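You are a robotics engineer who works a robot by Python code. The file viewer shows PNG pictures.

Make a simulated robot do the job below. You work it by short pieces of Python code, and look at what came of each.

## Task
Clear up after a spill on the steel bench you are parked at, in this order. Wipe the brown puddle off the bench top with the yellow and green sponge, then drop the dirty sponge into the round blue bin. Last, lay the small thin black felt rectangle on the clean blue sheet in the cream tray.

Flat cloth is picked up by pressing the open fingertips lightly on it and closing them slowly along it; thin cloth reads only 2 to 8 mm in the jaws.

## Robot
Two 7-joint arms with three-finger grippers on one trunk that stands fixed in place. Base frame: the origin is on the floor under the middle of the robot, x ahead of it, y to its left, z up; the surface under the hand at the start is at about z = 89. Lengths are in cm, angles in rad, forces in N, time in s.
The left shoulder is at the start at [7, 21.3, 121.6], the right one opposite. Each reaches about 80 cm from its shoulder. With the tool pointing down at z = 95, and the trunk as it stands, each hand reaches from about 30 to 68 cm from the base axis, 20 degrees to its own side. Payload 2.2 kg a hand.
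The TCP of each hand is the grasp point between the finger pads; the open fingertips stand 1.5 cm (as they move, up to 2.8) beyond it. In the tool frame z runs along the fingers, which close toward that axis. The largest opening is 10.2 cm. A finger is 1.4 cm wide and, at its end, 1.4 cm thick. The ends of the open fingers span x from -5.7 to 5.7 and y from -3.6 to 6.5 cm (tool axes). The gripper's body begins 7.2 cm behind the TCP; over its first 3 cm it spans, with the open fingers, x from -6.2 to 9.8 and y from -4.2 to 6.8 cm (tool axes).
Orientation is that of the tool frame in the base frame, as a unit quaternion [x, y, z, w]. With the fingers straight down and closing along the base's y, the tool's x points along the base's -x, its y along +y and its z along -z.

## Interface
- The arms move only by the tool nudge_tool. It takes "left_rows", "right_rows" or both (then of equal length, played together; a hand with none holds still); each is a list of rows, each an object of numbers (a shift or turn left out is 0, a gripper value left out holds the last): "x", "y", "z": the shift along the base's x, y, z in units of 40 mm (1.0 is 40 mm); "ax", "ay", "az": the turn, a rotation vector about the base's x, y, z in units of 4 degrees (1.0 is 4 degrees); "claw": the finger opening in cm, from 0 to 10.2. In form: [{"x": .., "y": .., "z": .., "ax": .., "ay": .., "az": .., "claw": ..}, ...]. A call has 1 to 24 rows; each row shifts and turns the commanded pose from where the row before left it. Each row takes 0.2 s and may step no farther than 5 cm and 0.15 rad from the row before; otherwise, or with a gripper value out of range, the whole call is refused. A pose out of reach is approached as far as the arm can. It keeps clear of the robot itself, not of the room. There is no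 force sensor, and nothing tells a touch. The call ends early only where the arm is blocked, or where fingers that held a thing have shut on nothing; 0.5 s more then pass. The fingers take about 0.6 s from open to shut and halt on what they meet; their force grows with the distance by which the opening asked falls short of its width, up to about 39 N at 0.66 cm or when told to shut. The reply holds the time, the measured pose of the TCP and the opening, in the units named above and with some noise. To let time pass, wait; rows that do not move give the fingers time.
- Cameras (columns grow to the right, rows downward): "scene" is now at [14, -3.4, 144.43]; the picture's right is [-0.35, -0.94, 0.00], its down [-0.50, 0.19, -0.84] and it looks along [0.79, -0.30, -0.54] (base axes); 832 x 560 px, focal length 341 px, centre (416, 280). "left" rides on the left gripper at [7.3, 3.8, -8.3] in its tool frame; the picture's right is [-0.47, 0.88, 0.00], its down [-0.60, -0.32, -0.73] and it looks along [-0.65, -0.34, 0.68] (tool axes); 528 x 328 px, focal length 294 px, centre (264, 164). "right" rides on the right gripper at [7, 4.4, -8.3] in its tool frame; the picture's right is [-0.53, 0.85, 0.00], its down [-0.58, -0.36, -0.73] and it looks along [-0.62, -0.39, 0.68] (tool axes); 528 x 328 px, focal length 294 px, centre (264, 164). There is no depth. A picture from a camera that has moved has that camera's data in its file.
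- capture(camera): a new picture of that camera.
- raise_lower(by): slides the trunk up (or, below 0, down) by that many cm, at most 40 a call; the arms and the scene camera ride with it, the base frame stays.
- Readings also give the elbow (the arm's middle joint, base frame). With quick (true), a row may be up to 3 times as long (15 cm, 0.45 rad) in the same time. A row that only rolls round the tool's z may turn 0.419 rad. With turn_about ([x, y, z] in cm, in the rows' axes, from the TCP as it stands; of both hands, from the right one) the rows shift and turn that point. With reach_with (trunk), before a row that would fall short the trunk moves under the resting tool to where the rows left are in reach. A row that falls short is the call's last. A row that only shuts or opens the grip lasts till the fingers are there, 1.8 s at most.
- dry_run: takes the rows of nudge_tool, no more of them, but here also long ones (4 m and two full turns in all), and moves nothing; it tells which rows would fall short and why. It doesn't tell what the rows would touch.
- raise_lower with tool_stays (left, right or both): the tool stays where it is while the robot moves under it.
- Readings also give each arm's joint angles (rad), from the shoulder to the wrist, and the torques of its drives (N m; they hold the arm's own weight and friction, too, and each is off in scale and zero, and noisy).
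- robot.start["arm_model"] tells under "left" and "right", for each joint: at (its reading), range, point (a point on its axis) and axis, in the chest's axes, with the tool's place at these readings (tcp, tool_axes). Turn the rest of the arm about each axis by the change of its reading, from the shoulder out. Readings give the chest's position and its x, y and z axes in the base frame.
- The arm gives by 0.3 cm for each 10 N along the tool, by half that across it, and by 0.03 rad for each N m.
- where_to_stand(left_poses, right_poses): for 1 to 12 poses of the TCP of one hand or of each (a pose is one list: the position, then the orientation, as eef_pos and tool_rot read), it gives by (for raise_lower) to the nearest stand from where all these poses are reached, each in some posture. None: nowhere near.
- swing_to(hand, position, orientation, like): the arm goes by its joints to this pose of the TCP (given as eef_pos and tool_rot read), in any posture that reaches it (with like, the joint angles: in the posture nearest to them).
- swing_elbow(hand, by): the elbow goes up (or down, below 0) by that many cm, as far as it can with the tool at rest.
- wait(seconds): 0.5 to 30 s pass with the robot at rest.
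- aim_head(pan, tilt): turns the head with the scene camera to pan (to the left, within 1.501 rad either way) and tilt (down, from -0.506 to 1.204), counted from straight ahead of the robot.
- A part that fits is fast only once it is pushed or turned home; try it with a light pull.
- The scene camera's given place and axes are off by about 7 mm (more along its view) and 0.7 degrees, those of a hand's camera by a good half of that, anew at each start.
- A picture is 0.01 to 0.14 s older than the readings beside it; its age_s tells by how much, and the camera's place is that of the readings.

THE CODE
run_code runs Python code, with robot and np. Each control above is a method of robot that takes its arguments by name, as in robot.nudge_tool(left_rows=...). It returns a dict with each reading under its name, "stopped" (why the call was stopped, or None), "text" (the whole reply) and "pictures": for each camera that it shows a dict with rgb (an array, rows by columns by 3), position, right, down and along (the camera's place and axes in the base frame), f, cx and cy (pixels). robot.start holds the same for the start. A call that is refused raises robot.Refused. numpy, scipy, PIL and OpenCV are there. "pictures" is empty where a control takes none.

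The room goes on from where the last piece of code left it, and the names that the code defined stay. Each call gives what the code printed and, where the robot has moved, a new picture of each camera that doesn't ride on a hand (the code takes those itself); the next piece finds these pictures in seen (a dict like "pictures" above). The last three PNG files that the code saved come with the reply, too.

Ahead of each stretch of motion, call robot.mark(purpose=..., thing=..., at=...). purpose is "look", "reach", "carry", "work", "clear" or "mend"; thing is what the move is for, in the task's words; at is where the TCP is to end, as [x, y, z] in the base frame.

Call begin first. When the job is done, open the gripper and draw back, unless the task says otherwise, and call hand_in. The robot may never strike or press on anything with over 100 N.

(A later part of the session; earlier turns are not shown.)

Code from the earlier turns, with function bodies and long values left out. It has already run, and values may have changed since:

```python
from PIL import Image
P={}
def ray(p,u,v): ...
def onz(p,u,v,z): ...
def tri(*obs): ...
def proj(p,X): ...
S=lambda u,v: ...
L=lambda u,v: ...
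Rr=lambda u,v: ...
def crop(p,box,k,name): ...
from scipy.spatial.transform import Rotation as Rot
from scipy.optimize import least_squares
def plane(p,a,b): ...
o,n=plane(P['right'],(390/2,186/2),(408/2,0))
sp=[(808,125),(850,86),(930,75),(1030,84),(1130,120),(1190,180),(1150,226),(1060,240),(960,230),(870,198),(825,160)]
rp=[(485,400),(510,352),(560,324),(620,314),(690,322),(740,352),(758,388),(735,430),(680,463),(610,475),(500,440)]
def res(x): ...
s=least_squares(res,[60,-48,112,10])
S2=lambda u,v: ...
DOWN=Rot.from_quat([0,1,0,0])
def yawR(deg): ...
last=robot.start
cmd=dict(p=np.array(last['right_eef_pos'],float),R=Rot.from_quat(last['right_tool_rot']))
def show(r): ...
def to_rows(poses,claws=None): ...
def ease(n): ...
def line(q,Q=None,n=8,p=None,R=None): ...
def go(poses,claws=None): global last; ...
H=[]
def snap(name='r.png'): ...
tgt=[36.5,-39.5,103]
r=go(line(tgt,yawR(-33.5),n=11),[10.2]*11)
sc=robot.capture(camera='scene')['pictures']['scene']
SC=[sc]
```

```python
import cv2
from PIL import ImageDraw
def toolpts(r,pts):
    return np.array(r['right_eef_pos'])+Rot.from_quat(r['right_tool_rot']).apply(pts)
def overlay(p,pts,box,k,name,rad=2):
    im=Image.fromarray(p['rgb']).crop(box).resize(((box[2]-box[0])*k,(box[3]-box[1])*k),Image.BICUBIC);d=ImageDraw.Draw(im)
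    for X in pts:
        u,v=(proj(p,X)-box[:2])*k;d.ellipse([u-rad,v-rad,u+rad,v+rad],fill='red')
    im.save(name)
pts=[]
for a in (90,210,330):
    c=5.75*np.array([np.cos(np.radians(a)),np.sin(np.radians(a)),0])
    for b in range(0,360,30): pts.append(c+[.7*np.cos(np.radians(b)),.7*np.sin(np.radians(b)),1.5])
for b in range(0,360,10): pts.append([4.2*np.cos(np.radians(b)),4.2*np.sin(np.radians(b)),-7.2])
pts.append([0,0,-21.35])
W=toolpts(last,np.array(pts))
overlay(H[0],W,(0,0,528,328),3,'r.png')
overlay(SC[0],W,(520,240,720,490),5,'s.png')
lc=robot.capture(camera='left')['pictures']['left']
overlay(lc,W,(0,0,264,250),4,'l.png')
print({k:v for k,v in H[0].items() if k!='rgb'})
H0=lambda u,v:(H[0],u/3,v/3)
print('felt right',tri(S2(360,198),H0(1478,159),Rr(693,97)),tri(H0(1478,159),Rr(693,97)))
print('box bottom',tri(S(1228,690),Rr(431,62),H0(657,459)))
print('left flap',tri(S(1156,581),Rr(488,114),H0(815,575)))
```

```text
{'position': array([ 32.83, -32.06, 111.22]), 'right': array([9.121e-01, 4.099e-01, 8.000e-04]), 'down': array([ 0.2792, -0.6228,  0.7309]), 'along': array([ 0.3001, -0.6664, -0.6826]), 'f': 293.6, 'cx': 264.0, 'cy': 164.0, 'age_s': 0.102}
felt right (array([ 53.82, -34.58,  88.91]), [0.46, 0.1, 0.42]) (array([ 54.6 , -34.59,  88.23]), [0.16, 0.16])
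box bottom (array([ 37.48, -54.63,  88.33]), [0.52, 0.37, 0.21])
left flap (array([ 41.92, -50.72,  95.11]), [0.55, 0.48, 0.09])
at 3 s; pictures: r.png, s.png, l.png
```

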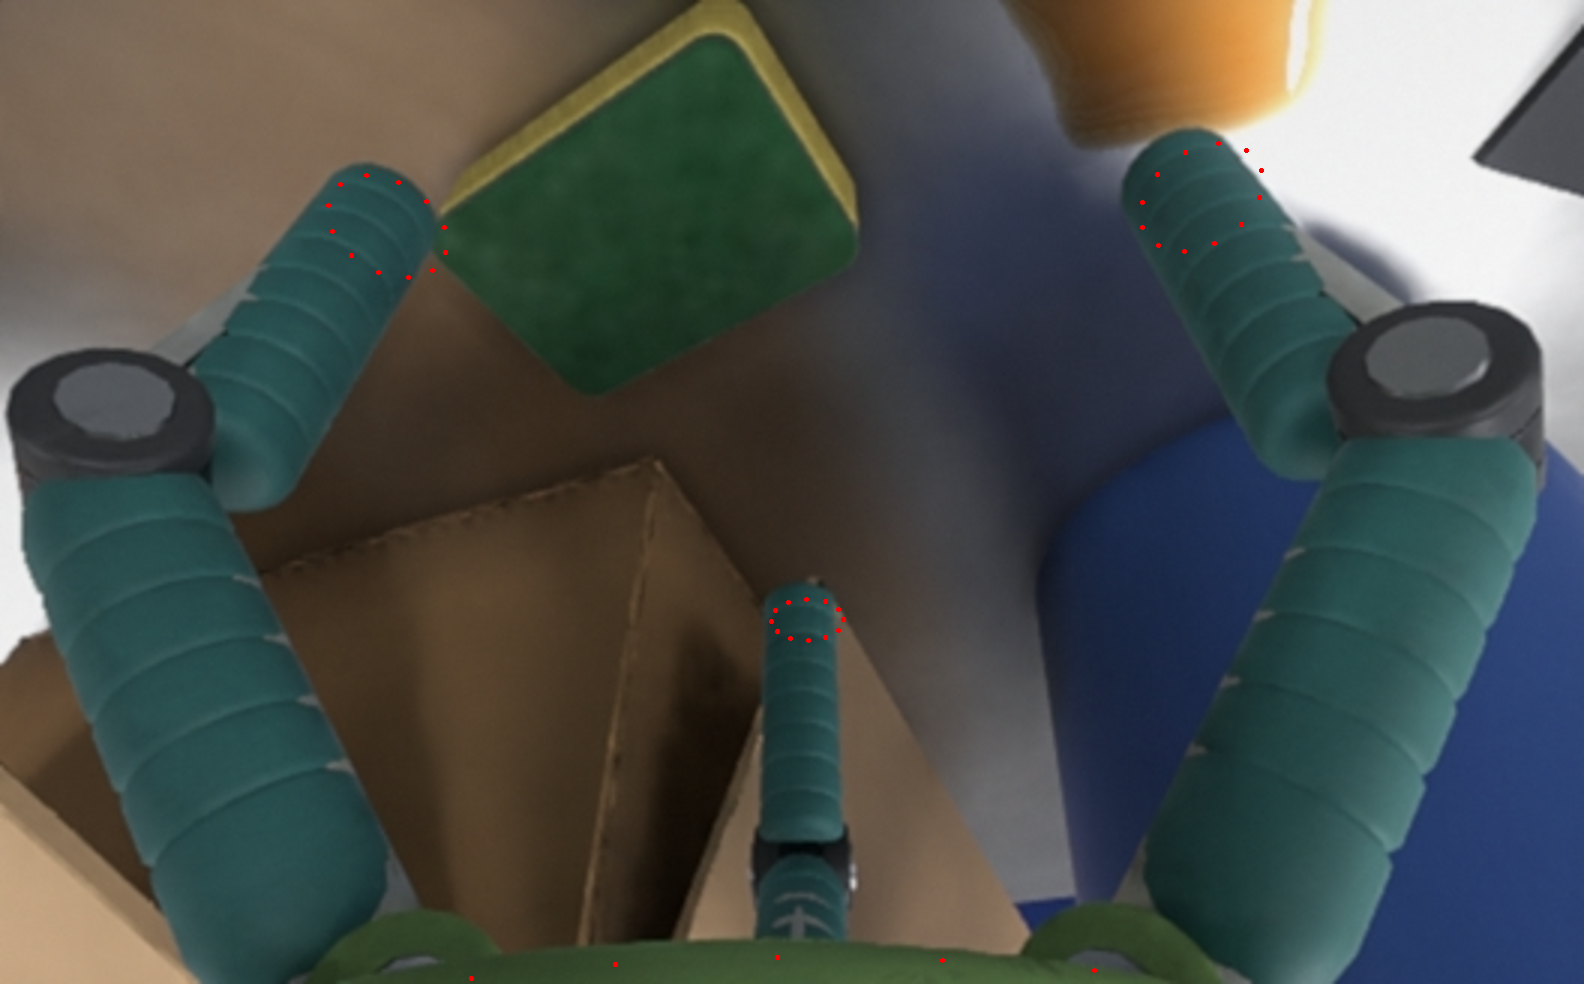

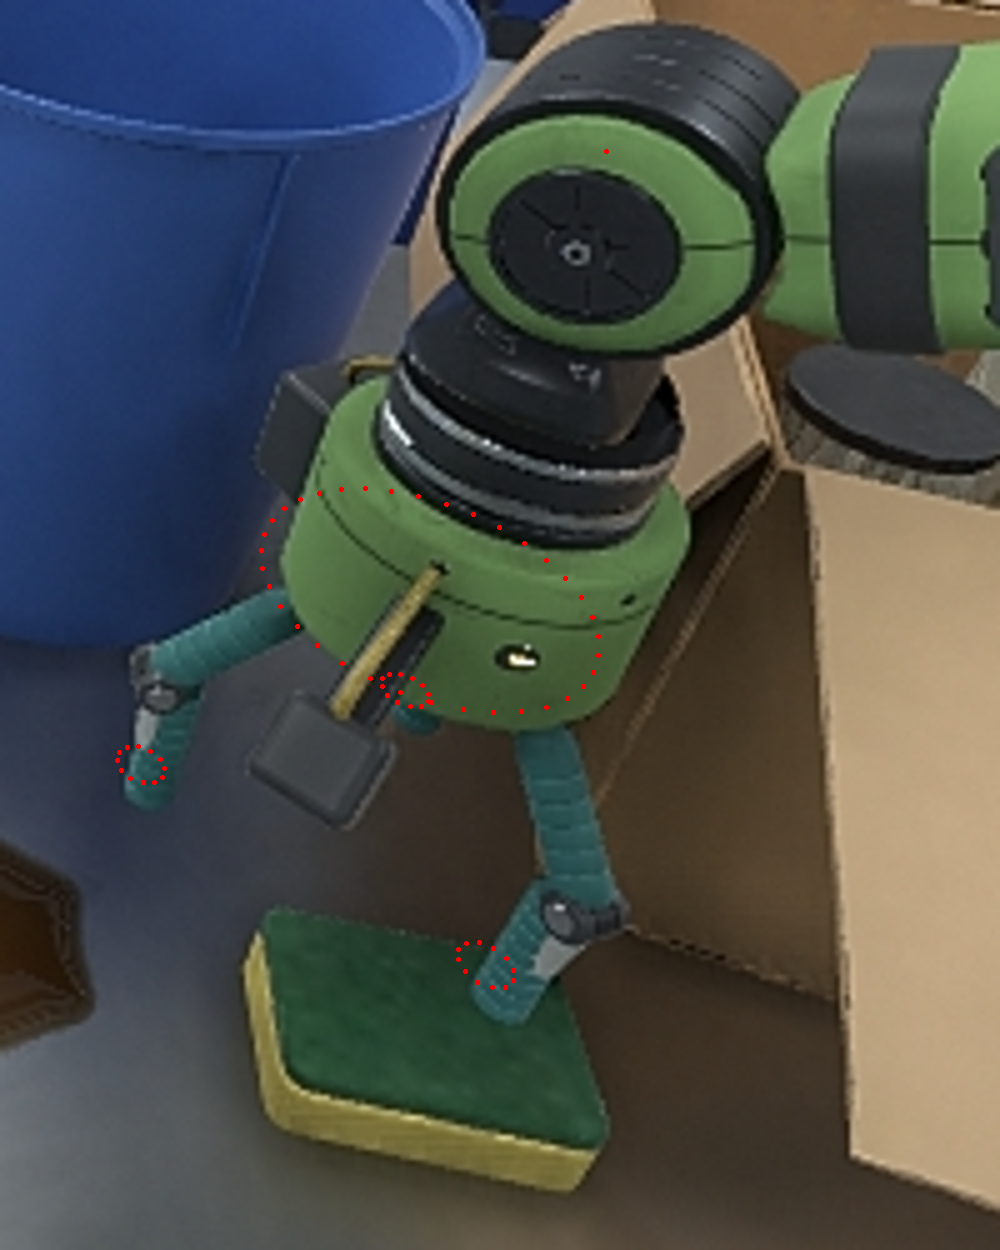

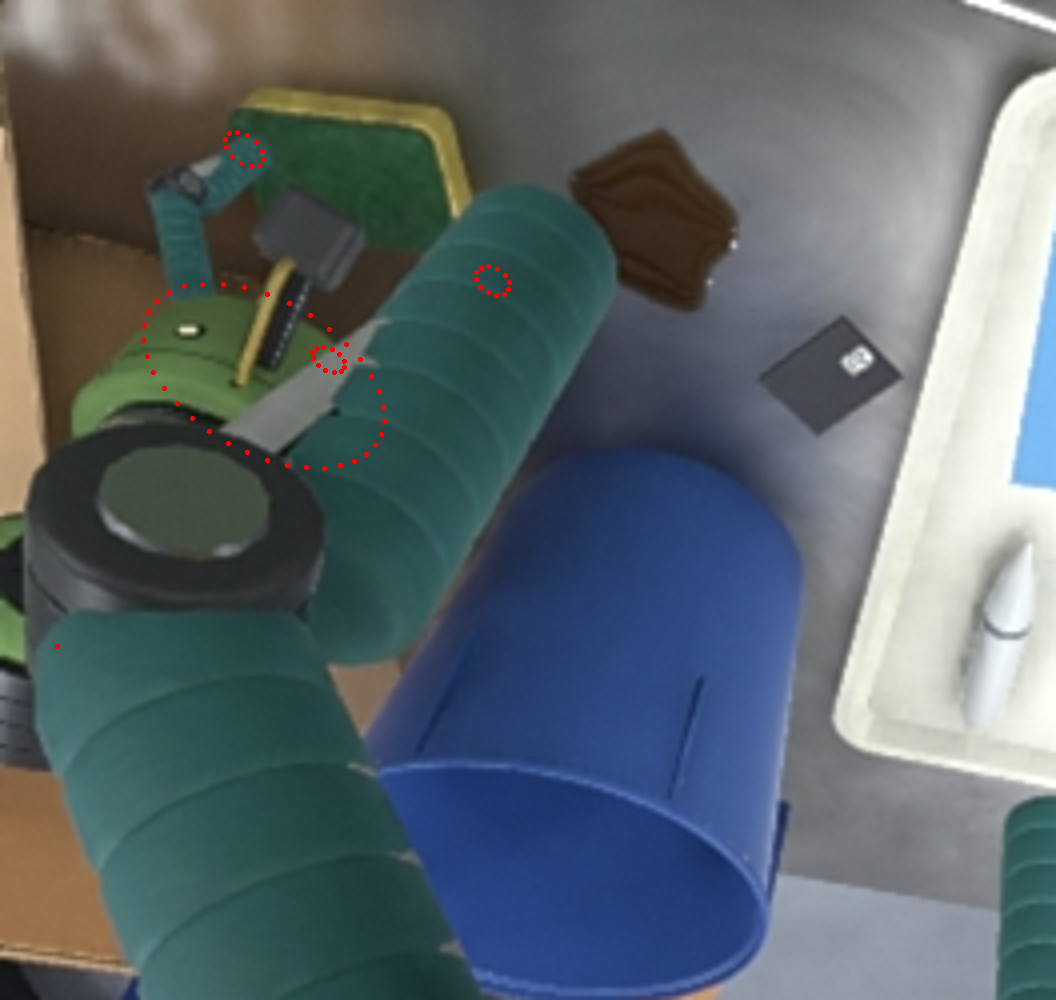

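```python
def corr(p,x):
    M=np.array([p['right'],p['down'],p['along']]).T
    U,_,Vt=np.linalg.svd(M);M=U@Vt
    M2=M@Rot.from_rotvec(x[3:6]).as_matrix()
    q=dict(p);q['position']=np.array(p['position'])+M@x[:3];q['right'],q['down'],q['along']=M2.T
    return q
L2=lambda u,v:(P['left'],40+u/7,v/7)
S5=lambda u,v:(SC[0],520+u/5,240+v/5)
for p in (P['scene'],SC[0]): p['cam']=0
for p in (P['left'],lc): p['cam']=1
for p in (P['right'],H[0]): p['cam']=2
R0=last
def tip(a,r=5.7,z=0.85): return [r*np.cos(np.radians(a)),r*np.sin(np.radians(a)),z]
st=robot.start
ltool=lambda q: np.array(st['left_eef_pos'])+Rot.from_quat(st['left_tool_rot']).apply(q)
known=[(toolpts(R0,tip(330)),H0(372,220),3),(toolpts(R0,tip(90)),H0(1183,186),3),(toolpts(R0,tip(210)),H0(800,615),3),
 (toolpts(R0,tip(330)),S5(503,996),1.3),(toolpts(R0,tip(90)),S5(147,785),1.3),(toolpts(R0,tip(210)),S5(416,712),1.3),
 (toolpts(R0,tip(330)),(lc,247/4,155/4),1.5),
 (ltool(tip(90)),(P['scene'],186,181),3),(ltool(tip(330)),(P['scene'],377,194),3),(ltool(tip(210)),(P['scene'],339,150),3),
 (ltool(tip(330)),L(266,133),3),(ltool(tip(90)),L(816,157),3),(ltool(tip(210)),L(525,420),3)]
feats={
 'felt_far':([S2(268,100),L2(1153,762),Rr(717,130)],0.2),
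 'felt_right':([S2(360,198),L2(1048,662),Rr(693,97),H0(1478,159)],0.2),
 'felt_near':([S2(197,281),L2(1197,553),Rr(756,50)],0.2),
 'felt_left':([S2(107,178),L2(1300,658)],0.2),
 'boxb':([S2(1197,424),Rr(431,62),H0(657,459),L2(240,510)],0.2),
 'lflap':([S2(1052,203),Rr(488,114),H0(815,575)],None),
 'boxtop':([S(1372,425),Rr(395,190)],None),
 'boxfar':([S(1280,122),Rr(378,474)],None),
 'sh1':([S(606,481),L(506,241)],0.4),'sh2':([S(521,701),L(531,94)],0.4),'sh3':([S(143,599),L(773,133)],0.4),'sh4':([S(294,414),L(704,268)],0.4),
}
def BA():
    global CX,ZB,FX
    names=list(feats)
    x0=np.concatenate([np.zeros(18),[89]]+[tri(*feats[n][0])[0] for n in names])
    def res(x):
        r=[];C=x[:18].reshape(3,6);cache={}
        def cp(p):
            if id(p) not in cache: cache[id(p)]=corr(p,C[p['cam']])
            return cache[id(p)]
        for i,s in enumerate([1,.55,.55]): r+=list(C[i]/(s*np.array([.5,.5,.8,.009,.009,.009])))
        r.append((x[18]-89)/.5)
        for X,(p,u,v),s in known: r+=list((proj(cp(p),X)-[u,v])/s)
        for i,n in enumerate(names):
            X=x[19+3*i:22+3*i]
            for p,u,v in feats[n][0]: r+=list((proj(cp(p),X)-[u,v])/(2 if 'box' in n or 'flap' in n else .7))
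            if feats[n][1] is not None: r.append((X[2]-x[18]-feats[n][1])/(.05 if 'felt' in n else .25))
        return np.array(r)
    s=least_squares(res,x0,loss='soft_l1')
    CX=s.x[:18].reshape(3,6);ZB=s.x[18];FX={n:s.x[19+3*i:22+3*i] for i,n in enumerate(names)}
    cov=np.linalg.inv(s.jac.T@s.jac)
    print(CX.round(3),'ZB',ZB,np.sqrt(cov[18,18]),'rms',np.sqrt((s.fun**2).mean()),np.abs(s.fun).max())
    for n in names: print(n,FX[n].round(2))
BA()
cc=lambda o:(corr(o[0],CX[o[0]['cam']]),o[1],o[2])
def green(p,box):
    a=p['rgb'].astype(np.float32);k=4
    a=cv2.resize(a[box[1]:box[3],box[0]:box[2]],None,fx=k,fy=k,interpolation=cv2.INTER_CUBIC)
    m=((a[...,1]>a[...,0]*1.2)&(a[...,1]>a[...,2]*1.2)).astype(np.uint8)
    c=max(cv2.findContours(m,cv2.RETR_EXTERNAL,cv2.CHAIN_APPROX_NONE)[0],key=cv2.contourArea)[:,0]
    return (c+.5)/k+box[:2]
for z in (91,91.5,92,92.5):
  for p,b in ((H[0],(140,0,300,140)),(P['scene'],(560,410,650,485))):
    q=corr(p,CX[p['cam']]);pts=np.array([onz(q,u,v,z)[:2] for u,v in green(p,b)],np.float32)
    rr=cv2.minAreaRect(pts);print(z,np.round(rr[0],2),np.round(rr[1],2),round(rr[2],1))
o,n=plane(corr(P['right'],CX[2]),(390/2,186/2),(408/2,0))
for uv in [(1386,432),(1412,845)]:
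    oo,d=ray(*cc(S(*uv))); t=((o-oo)@n)/(d@n); print('flap',(oo+t*d).round(1))
```

```text
[[-0.308 -0.443  0.235  0.007  0.001 -0.007]
 [-0.165  0.218 -0.099  0.004 -0.002 -0.003]
 [ 0.32   0.592 -0.331  0.    -0.01  -0.001]] ZB 88.96010344348176 0.30105850238507487 rms 0.4683151798437051 2.1531243777493825
felt_far [ 59.35 -34.09  89.17]
felt_right [ 54.36 -34.91  89.16]
felt_near [ 53.28 -28.1   89.15]
felt_left [ 58.19 -27.16  89.16]
boxb [ 37.71 -54.73  89.16]
lflap [ 42.21 -50.96  95.74]
boxtop [ 37.74 -54.73 110.69]
boxfar [ 67.   -83.76 110.77]
sh1 [ 67.99 -25.17  89.36]
sh2 [ 52.18 -13.41  89.32]
sh3 [68.28  8.11 89.34]
sh4 [84.15 -3.76 89.37]
91 [ 34.59 -45.38] [10.06  6.89] 55.8
91 [ 34.89 -45.3 ] [9.78 6.92] 56.0
91.5 [ 34.55 -45.06] [9.82 6.72] 55.8
91.5 [ 34.7  -44.91] [9.69 6.86] 56.0
92 [ 34.52 -44.75] [9.58 6.56] 55.8
92 [ 34.51 -44.52] [9.6 6.8] 56.0
92.5 [ 34.49 -44.43] [9.34 6.39] 55.8
92.5 [ 34.32 -44.13] [9.51 6.73] 56.0
flap [ 36.8 -54.2 111.2]
flap [ 23.5 -41.  105.1]
at 3 s; pictures: none, as the robot has not moved
```

```python
def avgpose(n=8):
    rs=[robot.capture(camera='right') for _ in range(n)]
    return rs
rs=avgpose(2);print(rs[0].keys())
cmd['p']=cmd['p']+np.array([-0.08,-0.15,-0.08])
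robot.mark(purpose='reach',thing='yellow and green sponge',at=[34.96,-44.0,92.2])
Q=yawR(-34.1)
poses=[([36.2,-40.4,102.3],Q),([35.6,-42.1,100.7],Q),([35.15,-43.4,98.6],Q),([34.98,-43.95,96.4],Q),([34.96,-44.0,95.0],Q)]
r=go(poses);R1=r
p=snap();p['cam']=2
q=corr(p,CX[2])
for z in (91.5,91.8,92.1):
    pts=np.array([onz(q,u,v,z)[:2] for u,v in green(p,(100,0,420,200))],np.float32)
    rr=cv2.minAreaRect(pts);print(z,np.round(rr[0],2),np.round(rr[1],2),round(rr[2],1))
pts=[]
for a in (90,210,330):
    for b in range(0,360,30): pts.append(np.array(tip(a,z=3.2))+[.7*np.cos(np.radians(b)),.7*np.sin(np.radians(b)),0])
overlay(q,toolpts(r,np.array(pts)),(0,0,528,328),3,'r.png')
sc=robot.capture(camera='scene')['pictures']['scene'];sc['cam']=0;SC.append(sc)
overlay(corr(sc,CX[0]),toolpts(r,np.array(pts)),(520,270,740,500),5,'s.png')
```

```text
dict_keys(['stopped', 'text', 'taken', 'pictures'])
{'stopped': None, 't': 4.4, 'right_eef_pos': [34.85, -43.98, 95.15], 'right_tool_rot': [0.293, 0.956, 0.0, 0.0], 'right_opening': 9.98, 'right_joint angles': [-0.145, 1.874, -0.267, 1.995, -1.447, 1.073, -2.173], 'right_joint torques': [5.3, 16.53, 6.79, -1.35, 0.12, -0.08, -0.04], 'right_elbow': [10.88, -50.19, 129.16], 'chest position': [-0.02, -0.17, 121.55]}
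cmd [ 34.96 -44.    95.  ] err [-0.11  0.02  0.15] [0.   0.   0.02]
91.5 [ 34.71 -45.09] [9.92 6.87] 56.3
91.8 [ 34.64 -44.88] [9.68 6.71] 56.3
92.1 [ 34.58 -44.67] [9.45 6.54] 56.3
at 4 s; pictures: scene, r.png, s.png
```

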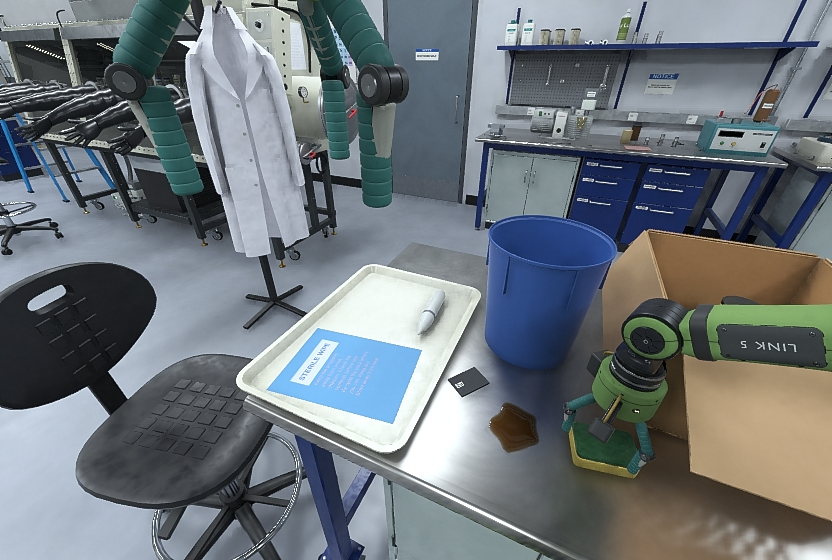

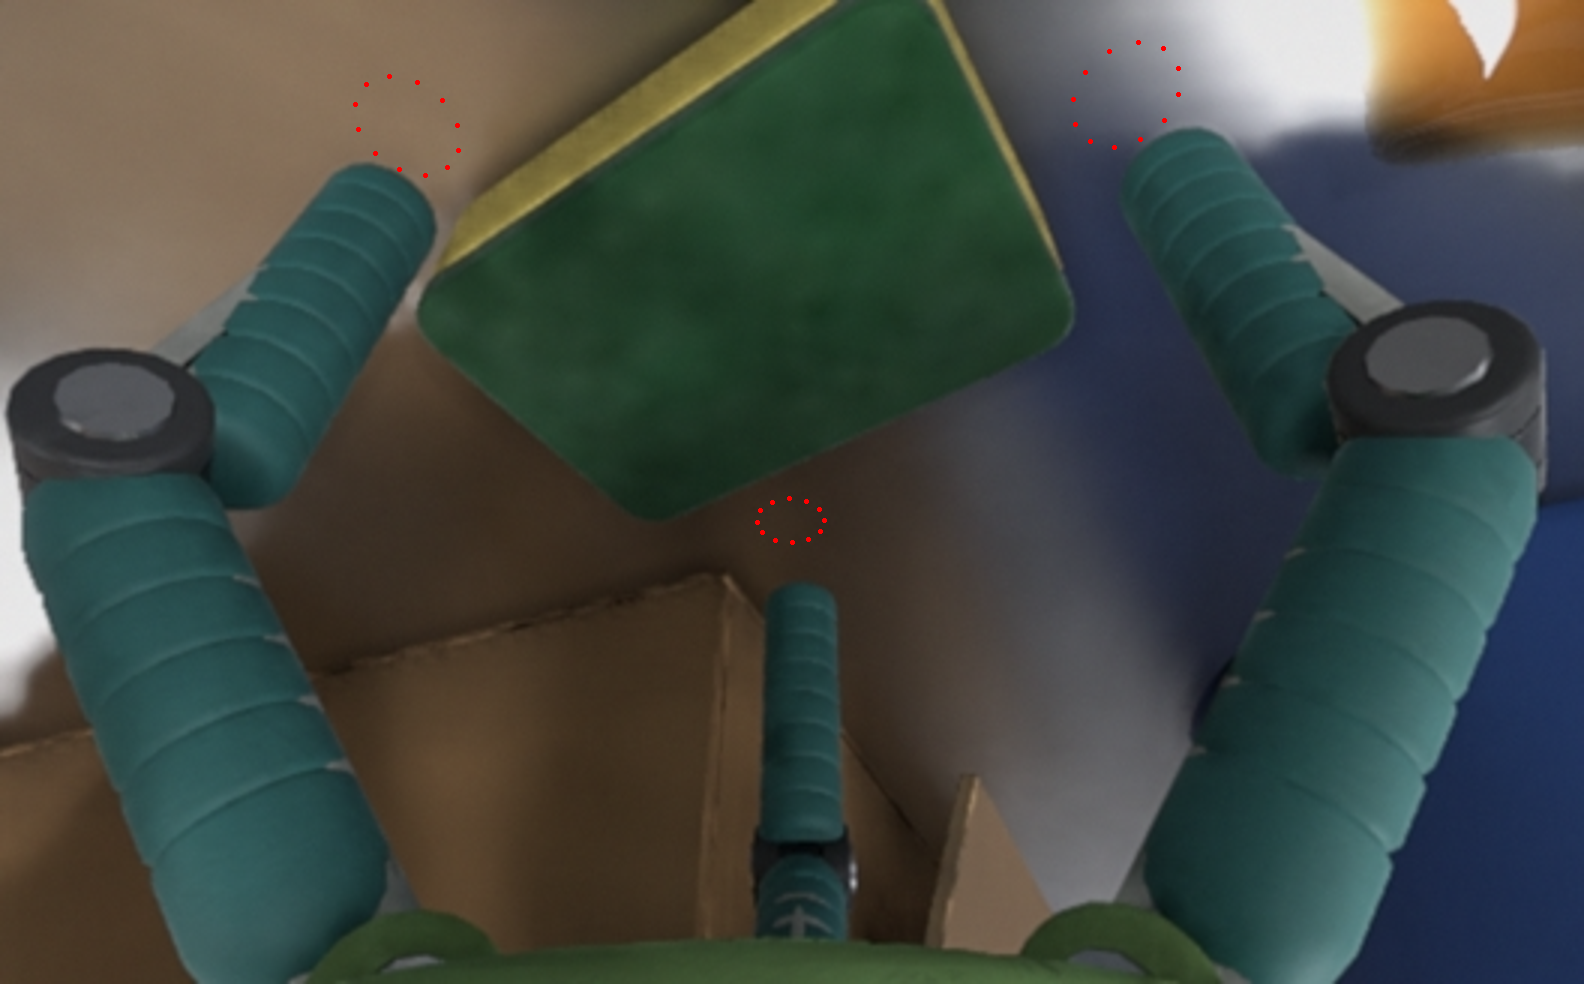

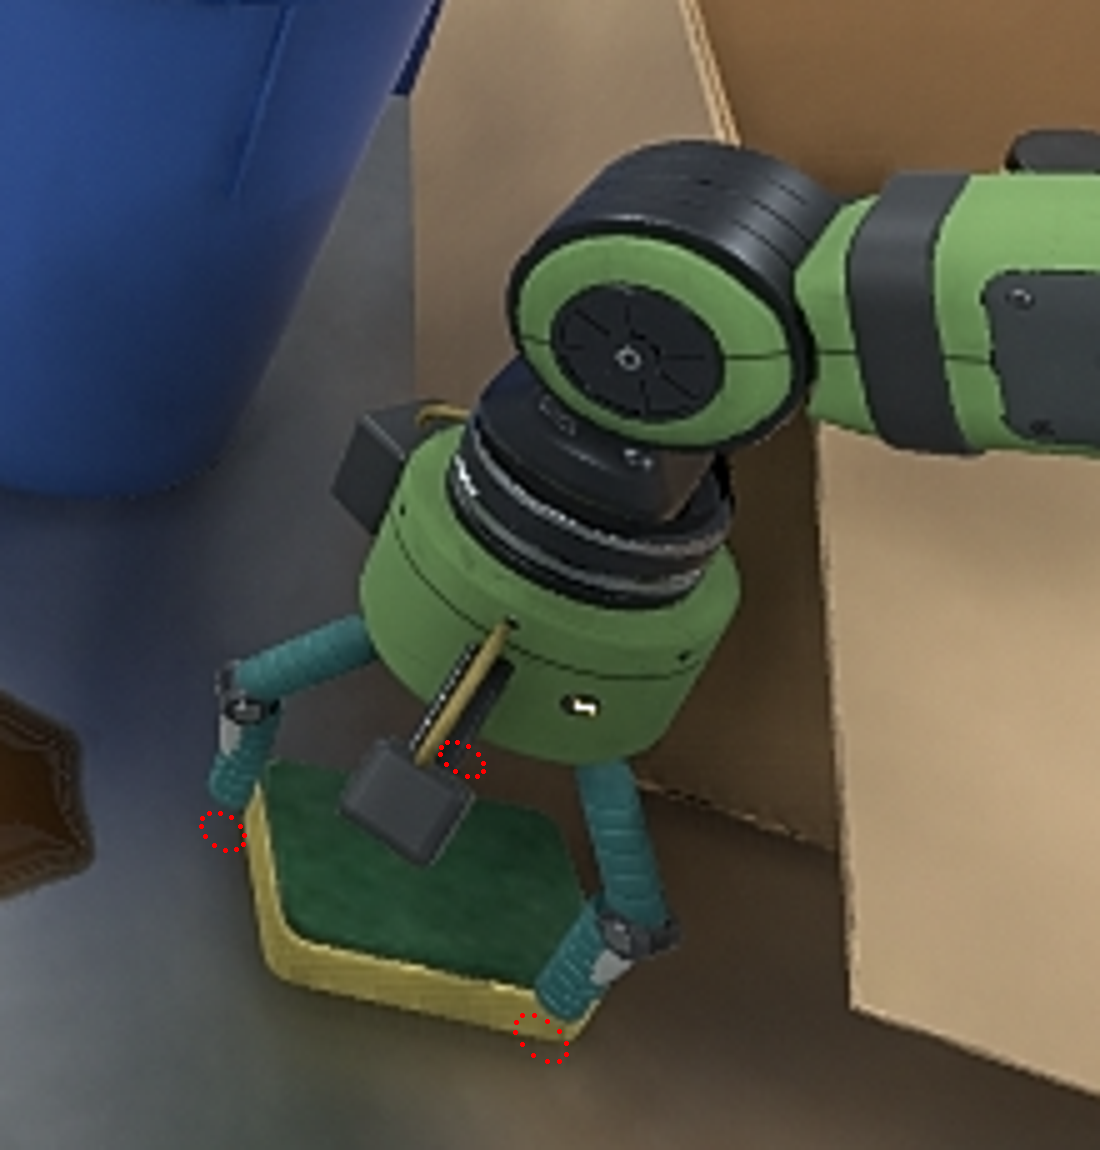

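```python
robot.mark(purpose='reach',thing='yellow and green sponge',at=[35.1,-44.1,92.15])
Q=yawR(-33.9)
poses=line([35.1,-44.1,92.15],Q,n=3)
poses+= [poses[-1]]*3
r=go(poses,[None,None,None,8.8,7.8,6.9]);R2=r
p=snap();p['cam']=2
def scene(box=(430,270,740,500),k=4,name='s.png'):
    sc=robot.capture(camera='scene')['pictures']['scene'];sc['cam']=0;SC.append(sc);crop(sc,box,k,name);return sc
scene()
# puddle outline
def brown(p,box):
    a=p['rgb'].astype(np.float32);k=4
    a=cv2.resize(a[box[1]:box[3],box[0]:box[2]],None,fx=k,fy=k,interpolation=cv2.INTER_CUBIC)
    m=((a[...,0]>a[...,2]*1.05)).astype(np.uint8)
    c=max(cv2.findContours(m,cv2.RETR_EXTERNAL,cv2.CHAIN_APPROX_NONE)[0],key=cv2.contourArea)[:,0]
    return (c+.5)/k+box[:2]
q=corr(P['scene'],CX[0]);PUD=np.array([onz(q,u,v,89.05)[:2] for u,v in brown(P['scene'],(480,395,550,460))])
ey=np.array([np.cos(np.radians(56.1)),np.sin(np.radians(56.1))]);ex=np.array([ey[1],-ey[0]])
print(PUD.mean(0),PUD.min(0),PUD.max(0),'across',(PUD@ex).min(),(PUD@ex).max(),'along',(PUD@ey).min(),(PUD@ey).max())
for n in FX: print(n,round(FX[n][:2]@ex,1),round(FX[n][:2]@ey,1))
print('tcp',cmd['p'][:2]@ex,cmd['p'][:2]@ey)
```

```text
{'stopped': None, 't': 6.7, 'right_eef_pos': [35.11, -43.97, 92.21], 'right_tool_rot': [0.293, 0.956, 0.0, 0.0], 'right_opening': 6.68, 'right_joint angles': [-0.279, 1.798, -0.171, 1.963, -1.531, 1.07, -2.152], 'right_joint torques': [5.29, 16.06, 6.12, -1.02, 0.14, -0.05, -0.04], 'right_elbow': [11.27, -50.75, 126.78], 'chest position': [-0.03, -0.15, 121.55]}
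cmd [ 35.1  -44.1   92.15] err [0.01 0.13 0.06] [ 0.    0.   -0.18]
[ 43.83682908 -33.84011566] [ 39.84684265 -38.56384865] [ 49.0068307  -29.48856577] across 50.1876343627789 60.510994552720014 along -7.706674721646769 0.8547189688727057
felt_far 68.3 4.8
felt_right 64.6 1.3
felt_near 59.9 6.4
felt_left 63.4 9.9
boxb 61.8 -24.4
lflap 63.5 -18.8
boxtop 61.9 -24.4
boxfar 102.3 -32.2
sh1 70.5 17.0
sh2 50.8 18.0
sh3 52.2 44.8
sh4 71.9 43.8
tcp 53.729990512851735 -17.026688447518584
at 7 s; pictures: scene, r.png, s.png
```

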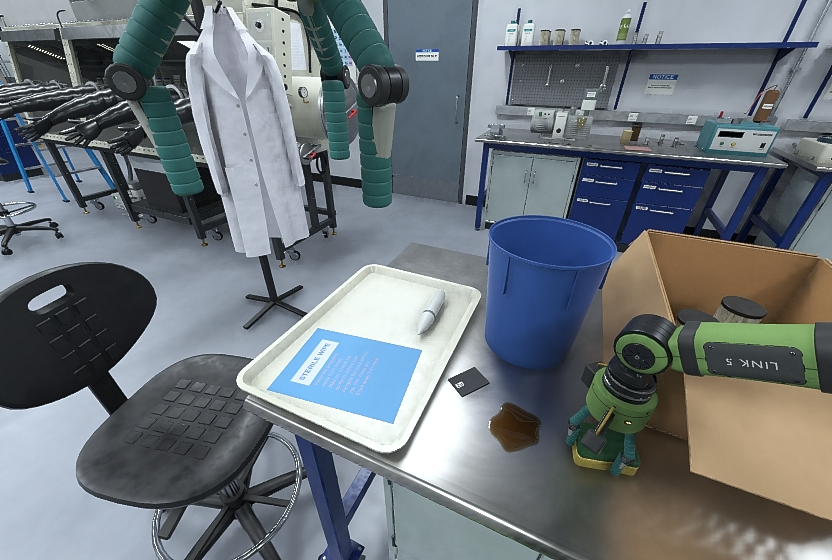

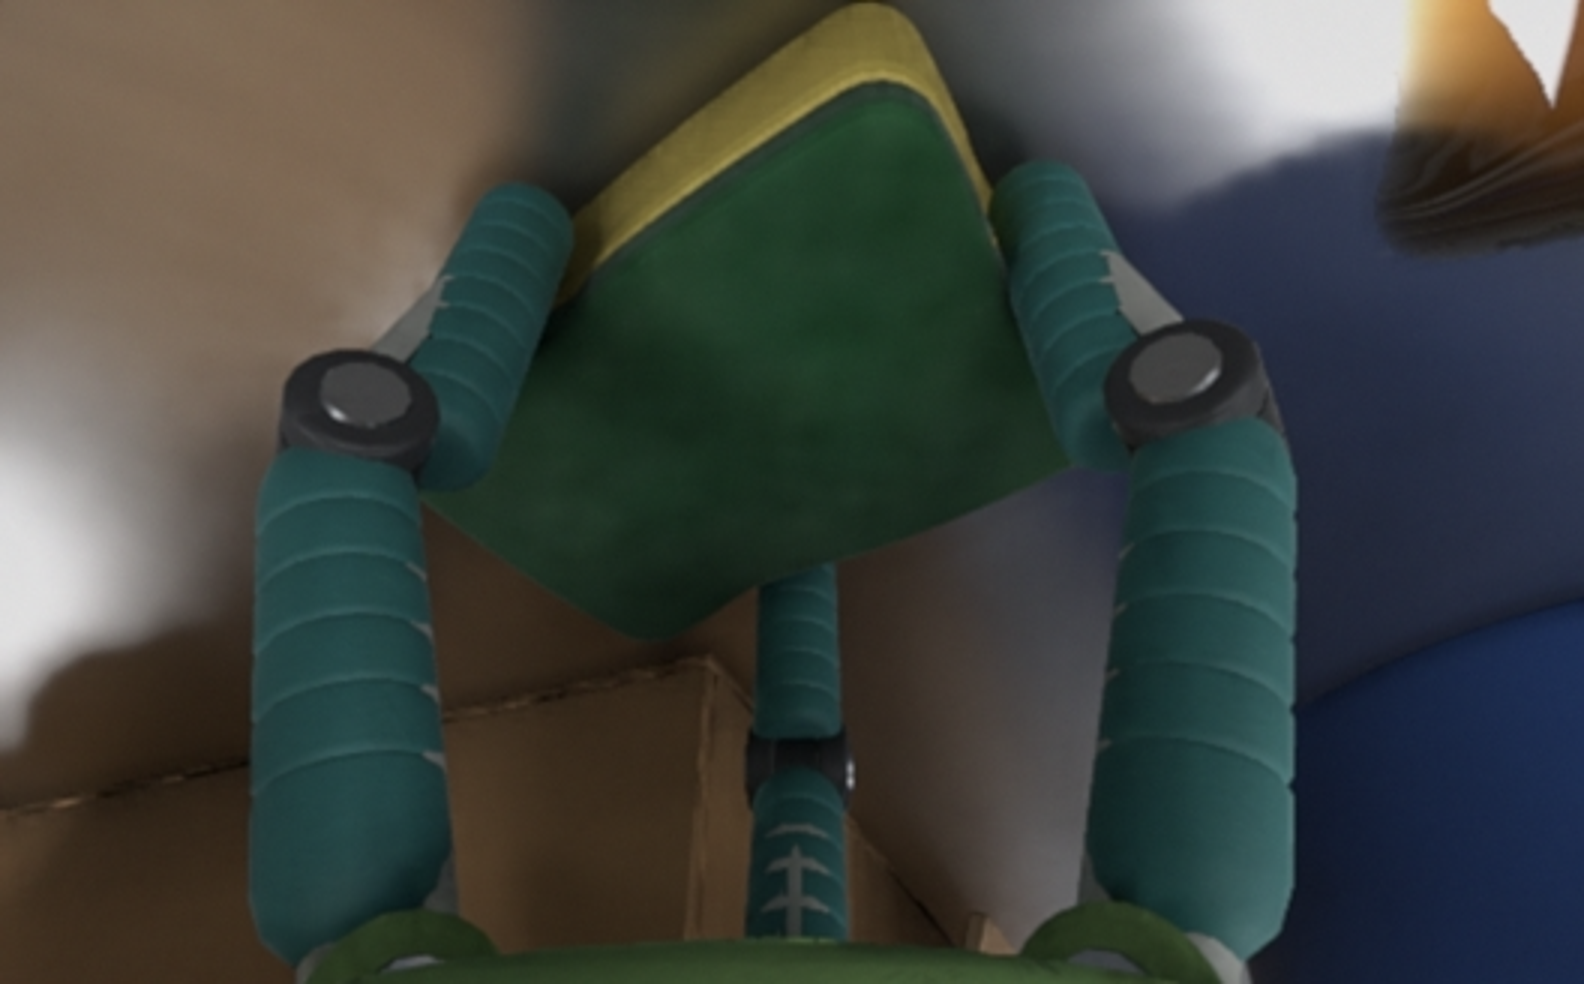

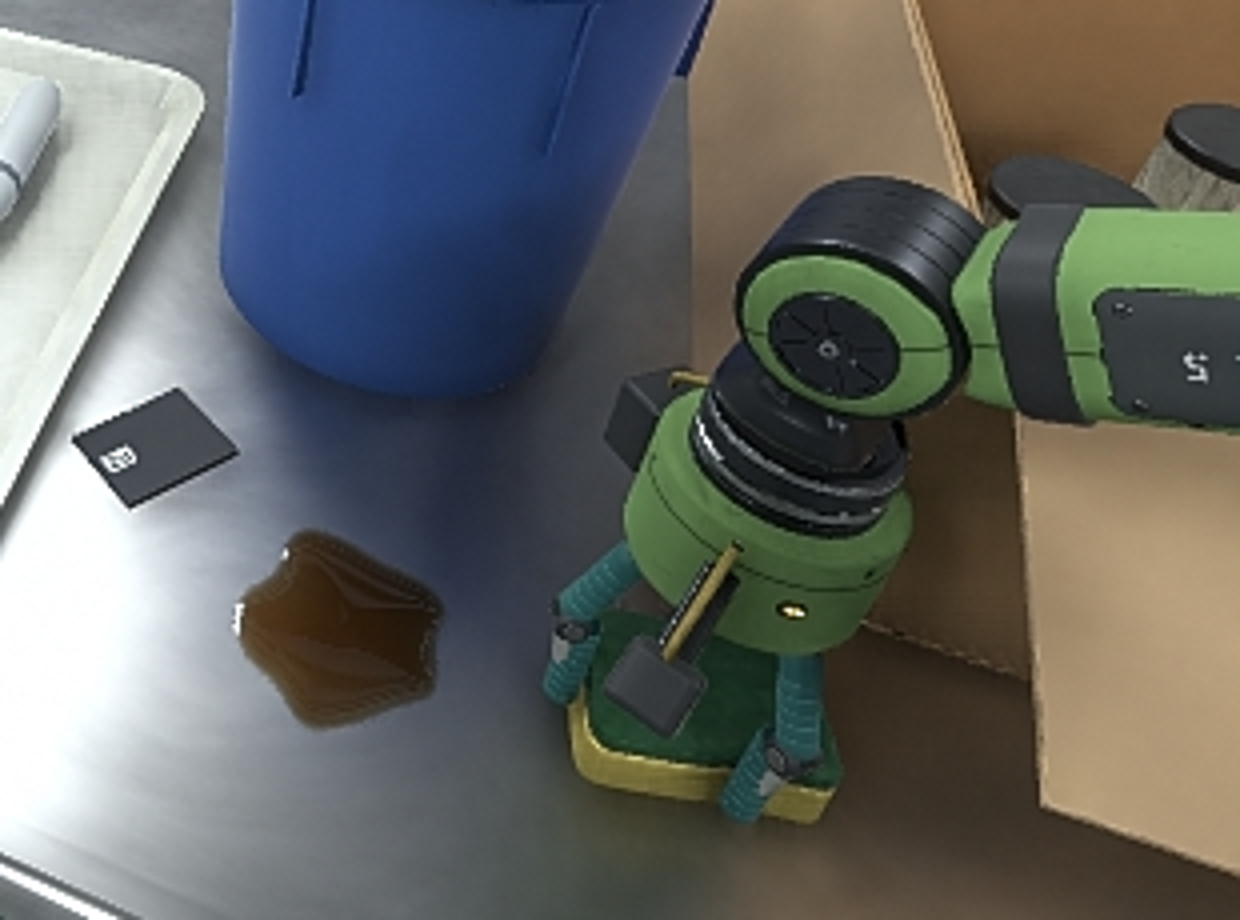

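```python
q=corr(SC[-1],CX[0]);PUD=np.array([onz(q,u,v,89.05)[:2] for u,v in brown(SC[-1],(480,395,550,460))])
for yaw in (-34,-25,-15,-5,5):
    e_y=np.array([-np.sin(np.radians(yaw)),np.cos(np.radians(yaw))]);e_x=np.array([e_y[1],-e_y[0]])
    print(yaw,[(round((PUD@e).min(),1),round((PUD@e).max(),1)) for e in (e_x,e_y)],[(round(FX[n][:2]@e_x,1),round(FX[n][:2]@e_y,1)) for n in ('felt_right','felt_near')])
yaw=-20
e_y=np.array([-np.sin(np.radians(yaw)),np.cos(np.radians(yaw))]);e_x=np.array([e_y[1],-e_y[0]])
mid=((PUD@e_y).min()+(PUD@e_y).max())/2
a0=(PUD@e_x).max()-1.6
st_xy=a0*e_x+(mid+0.9)*e_y
print(st_xy,a0,mid)
robot.mark(purpose='carry',thing='yellow and green sponge',at=[float(st_xy[0]),float(st_xy[1]),93.5])
p0=cmd['p'].copy()
ss=[0,0.04,0.17,0.38,0.6,0.8,0.94,1];zz=[92.3,93.3,94.3,94.8,94.8,94.5,94.0,93.5]
poses=[([*(p0[:2]+(st_xy-p0[:2])*s),z],yawR(-33.9+(yaw+33.9)*s)) for s,z in zip(ss,zz)]
r=go(poses,[6.4]+[None]*7);R3=r
p=snap();p['cam']=2
scene((400,250,710,480));
```

```text
-34 [(np.float64(50.3), np.float64(60.6)), (np.float64(-8.1), np.float64(0.9))] [(np.float64(64.6), np.float64(1.5)), (np.float64(59.9), np.float64(6.5))]
-25 [(np.float64(49.3), np.float64(59.5)), (np.float64(-17.0), np.float64(-7.6))] [(np.float64(64.0), np.float64(-8.7)), (np.float64(60.2), np.float64(-2.9))]
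-15 [(np.float64(46.7), np.float64(56.5)), (np.float64(-26.4), np.float64(-16.7))] [(np.float64(61.5), np.float64(-19.7)), (np.float64(58.7), np.float64(-13.4))]
-5 [(np.float64(42.6), np.float64(51.9)), (np.float64(-35.0), np.float64(-25.3))] [(np.float64(57.2), np.float64(-30.0)), (np.float64(55.5), np.float64(-23.3))]
5 [(np.float64(36.6), np.float64(45.8)), (np.float64(-42.7), np.float64(-33.0))] [(np.float64(51.1), np.float64(-39.5)), (np.float64(50.6), np.float64(-32.6))]
[ 47.70292058 -34.43779331] 56.60450146368617 -16.94558051252656
{'stopped': None, 't': 8.9, 'right_eef_pos': [47.7, -34.58, 93.41], 'right_tool_rot': [0.176, 0.984, -0.001, -0.001], 'right_opening': 6.08, 'right_joint angles': [-1.018, 2.292, 0.494, 1.66, -1.194, 0.942, -2.3], 'right_joint torques': [12.23, 5.86, 6.02, -2.3, 0.09, -0.07, -0.02], 'right_elbow': [26.29, -43.29, 130.33], 'chest position': [-0.03, -0.19, 121.52]}
cmd [ 47.7  -34.44  93.5 ] err [-0.   -0.14 -0.09] [-0.09  0.13 -0.28]
at 9 s; pictures: scene, r.png, s.png
```

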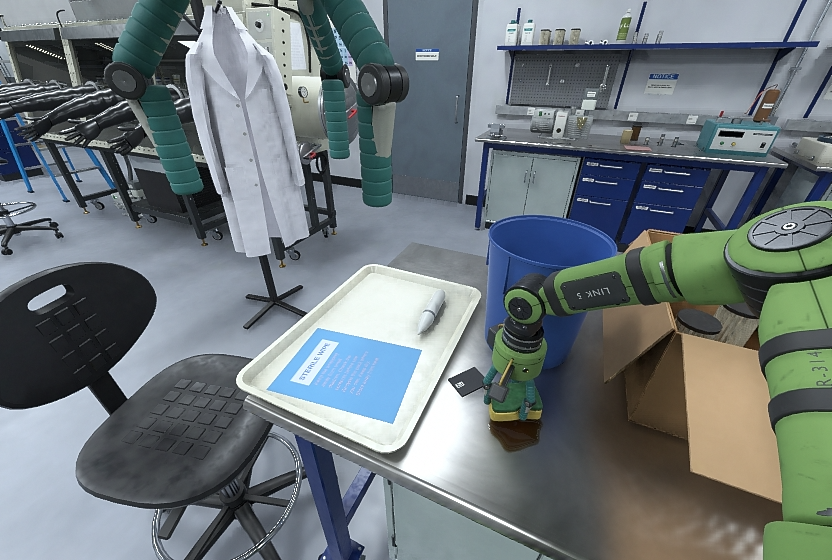

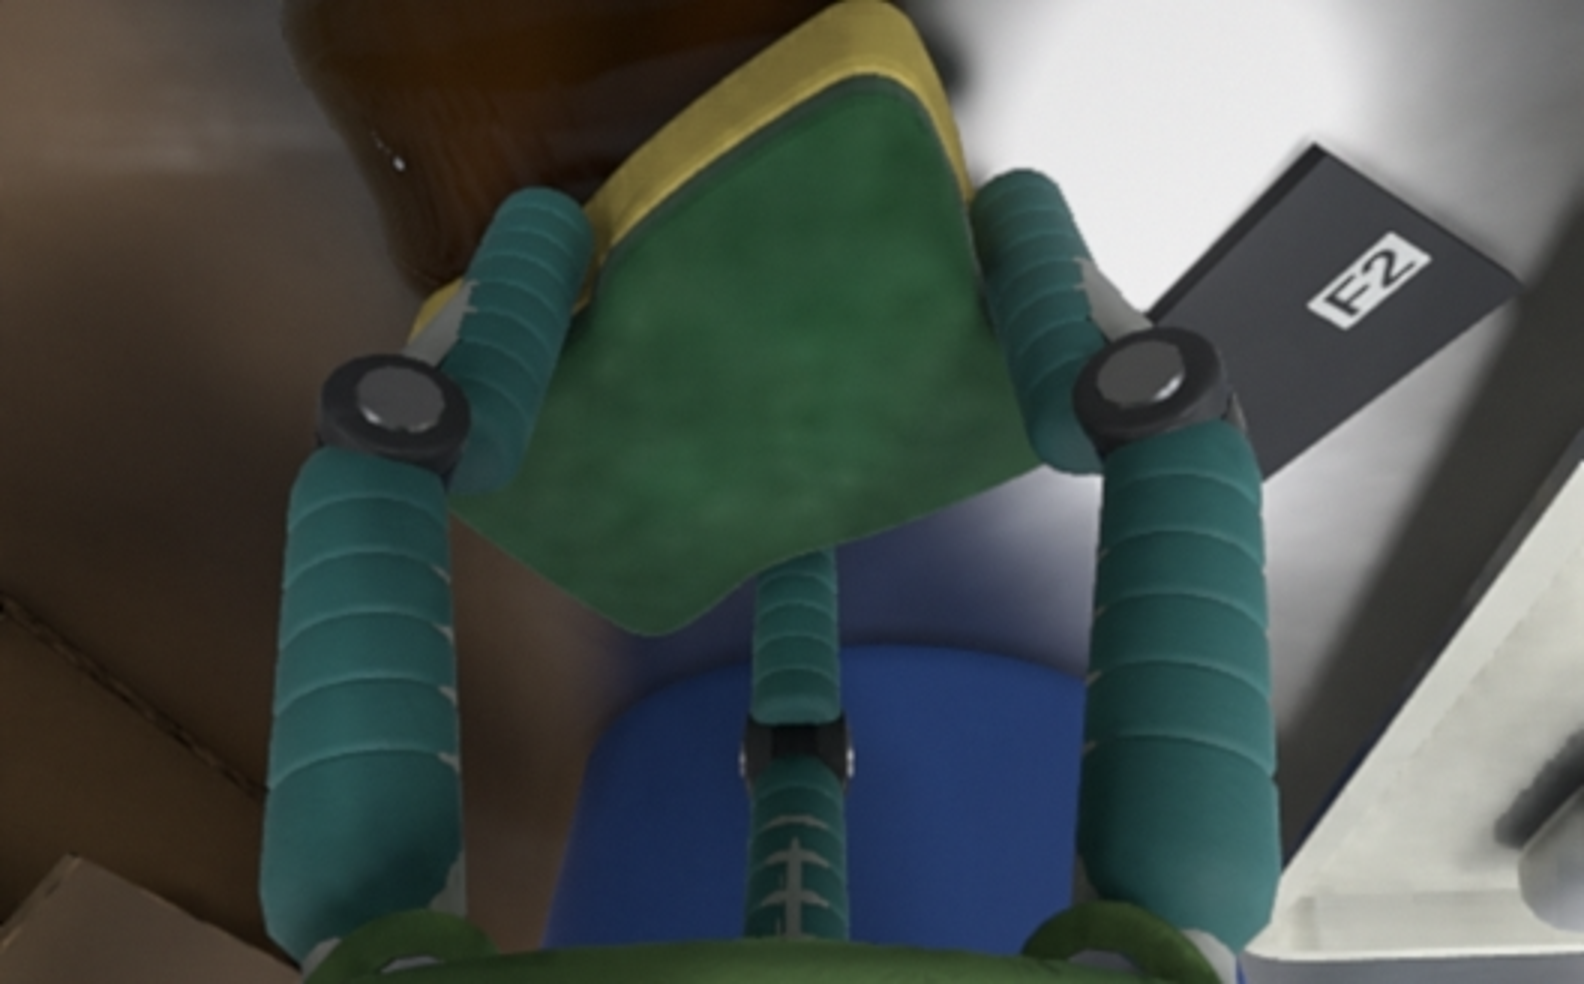

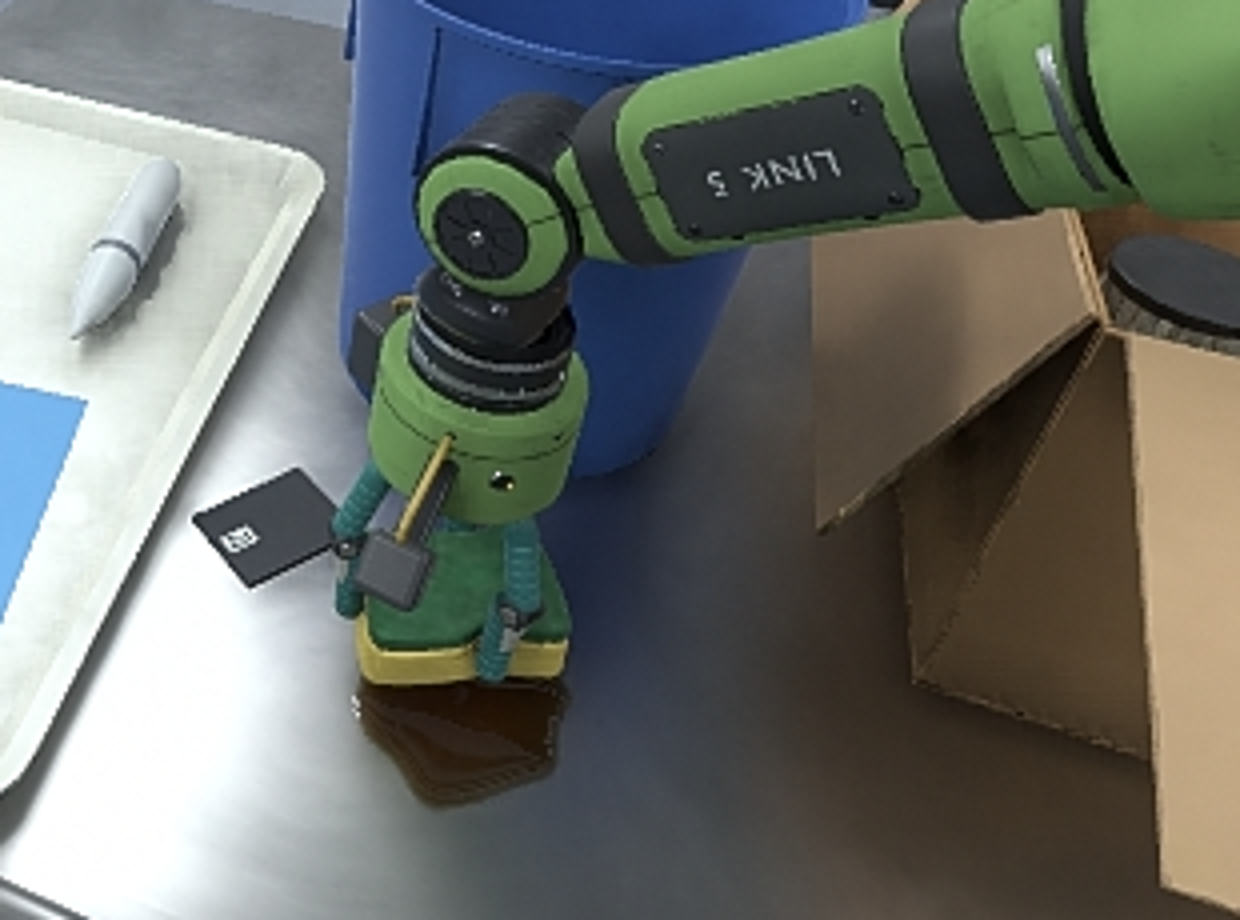

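```python
end_xy=st_xy-10.5*e_x
robot.mark(purpose='work',thing='brown puddle',at=[float(end_xy[0]),float(end_xy[1]),92.0])
Q=yawR(yaw)
poses=[([*st_xy,92.7],Q),([*st_xy,92.2],Q),([*(st_xy-0.2*e_x),92.05],Q)]
poses+=line([*end_xy,92.05],Q,n=14,p=poses[-1][0],R=Q)
r=go(poses);R4=r
p=snap();p['cam']=2
scene((400,290,660,500),5);
lc2=robot.capture(camera='left')['pictures']['left'];crop(lc2,(40,0,264,140),6,'l.png')
```

```text
{'stopped': None, 't': 12.7, 'right_eef_pos': [38.09, -30.75, 92.13], 'right_tool_rot': [0.172, 0.985, -0.001, 0.002], 'right_opening': 6.1, 'right_joint angles': [-0.829, 2.218, 0.297, 2.122, -1.491, 0.822, -1.906], 'right_joint torques': [8.07, 6.66, 4.05, -0.65, 0.42, 0.08, -0.02], 'right_elbow': [22.97, -44.97, 132.32], 'chest position': [-0.02, -0.16, 121.52]}
cmd [ 37.84 -30.85  92.05] err [0.25 0.1  0.08] [-0.15 -0.21  0.19]
at 13 s; pictures: scene, r.png, s.png, l.png
```

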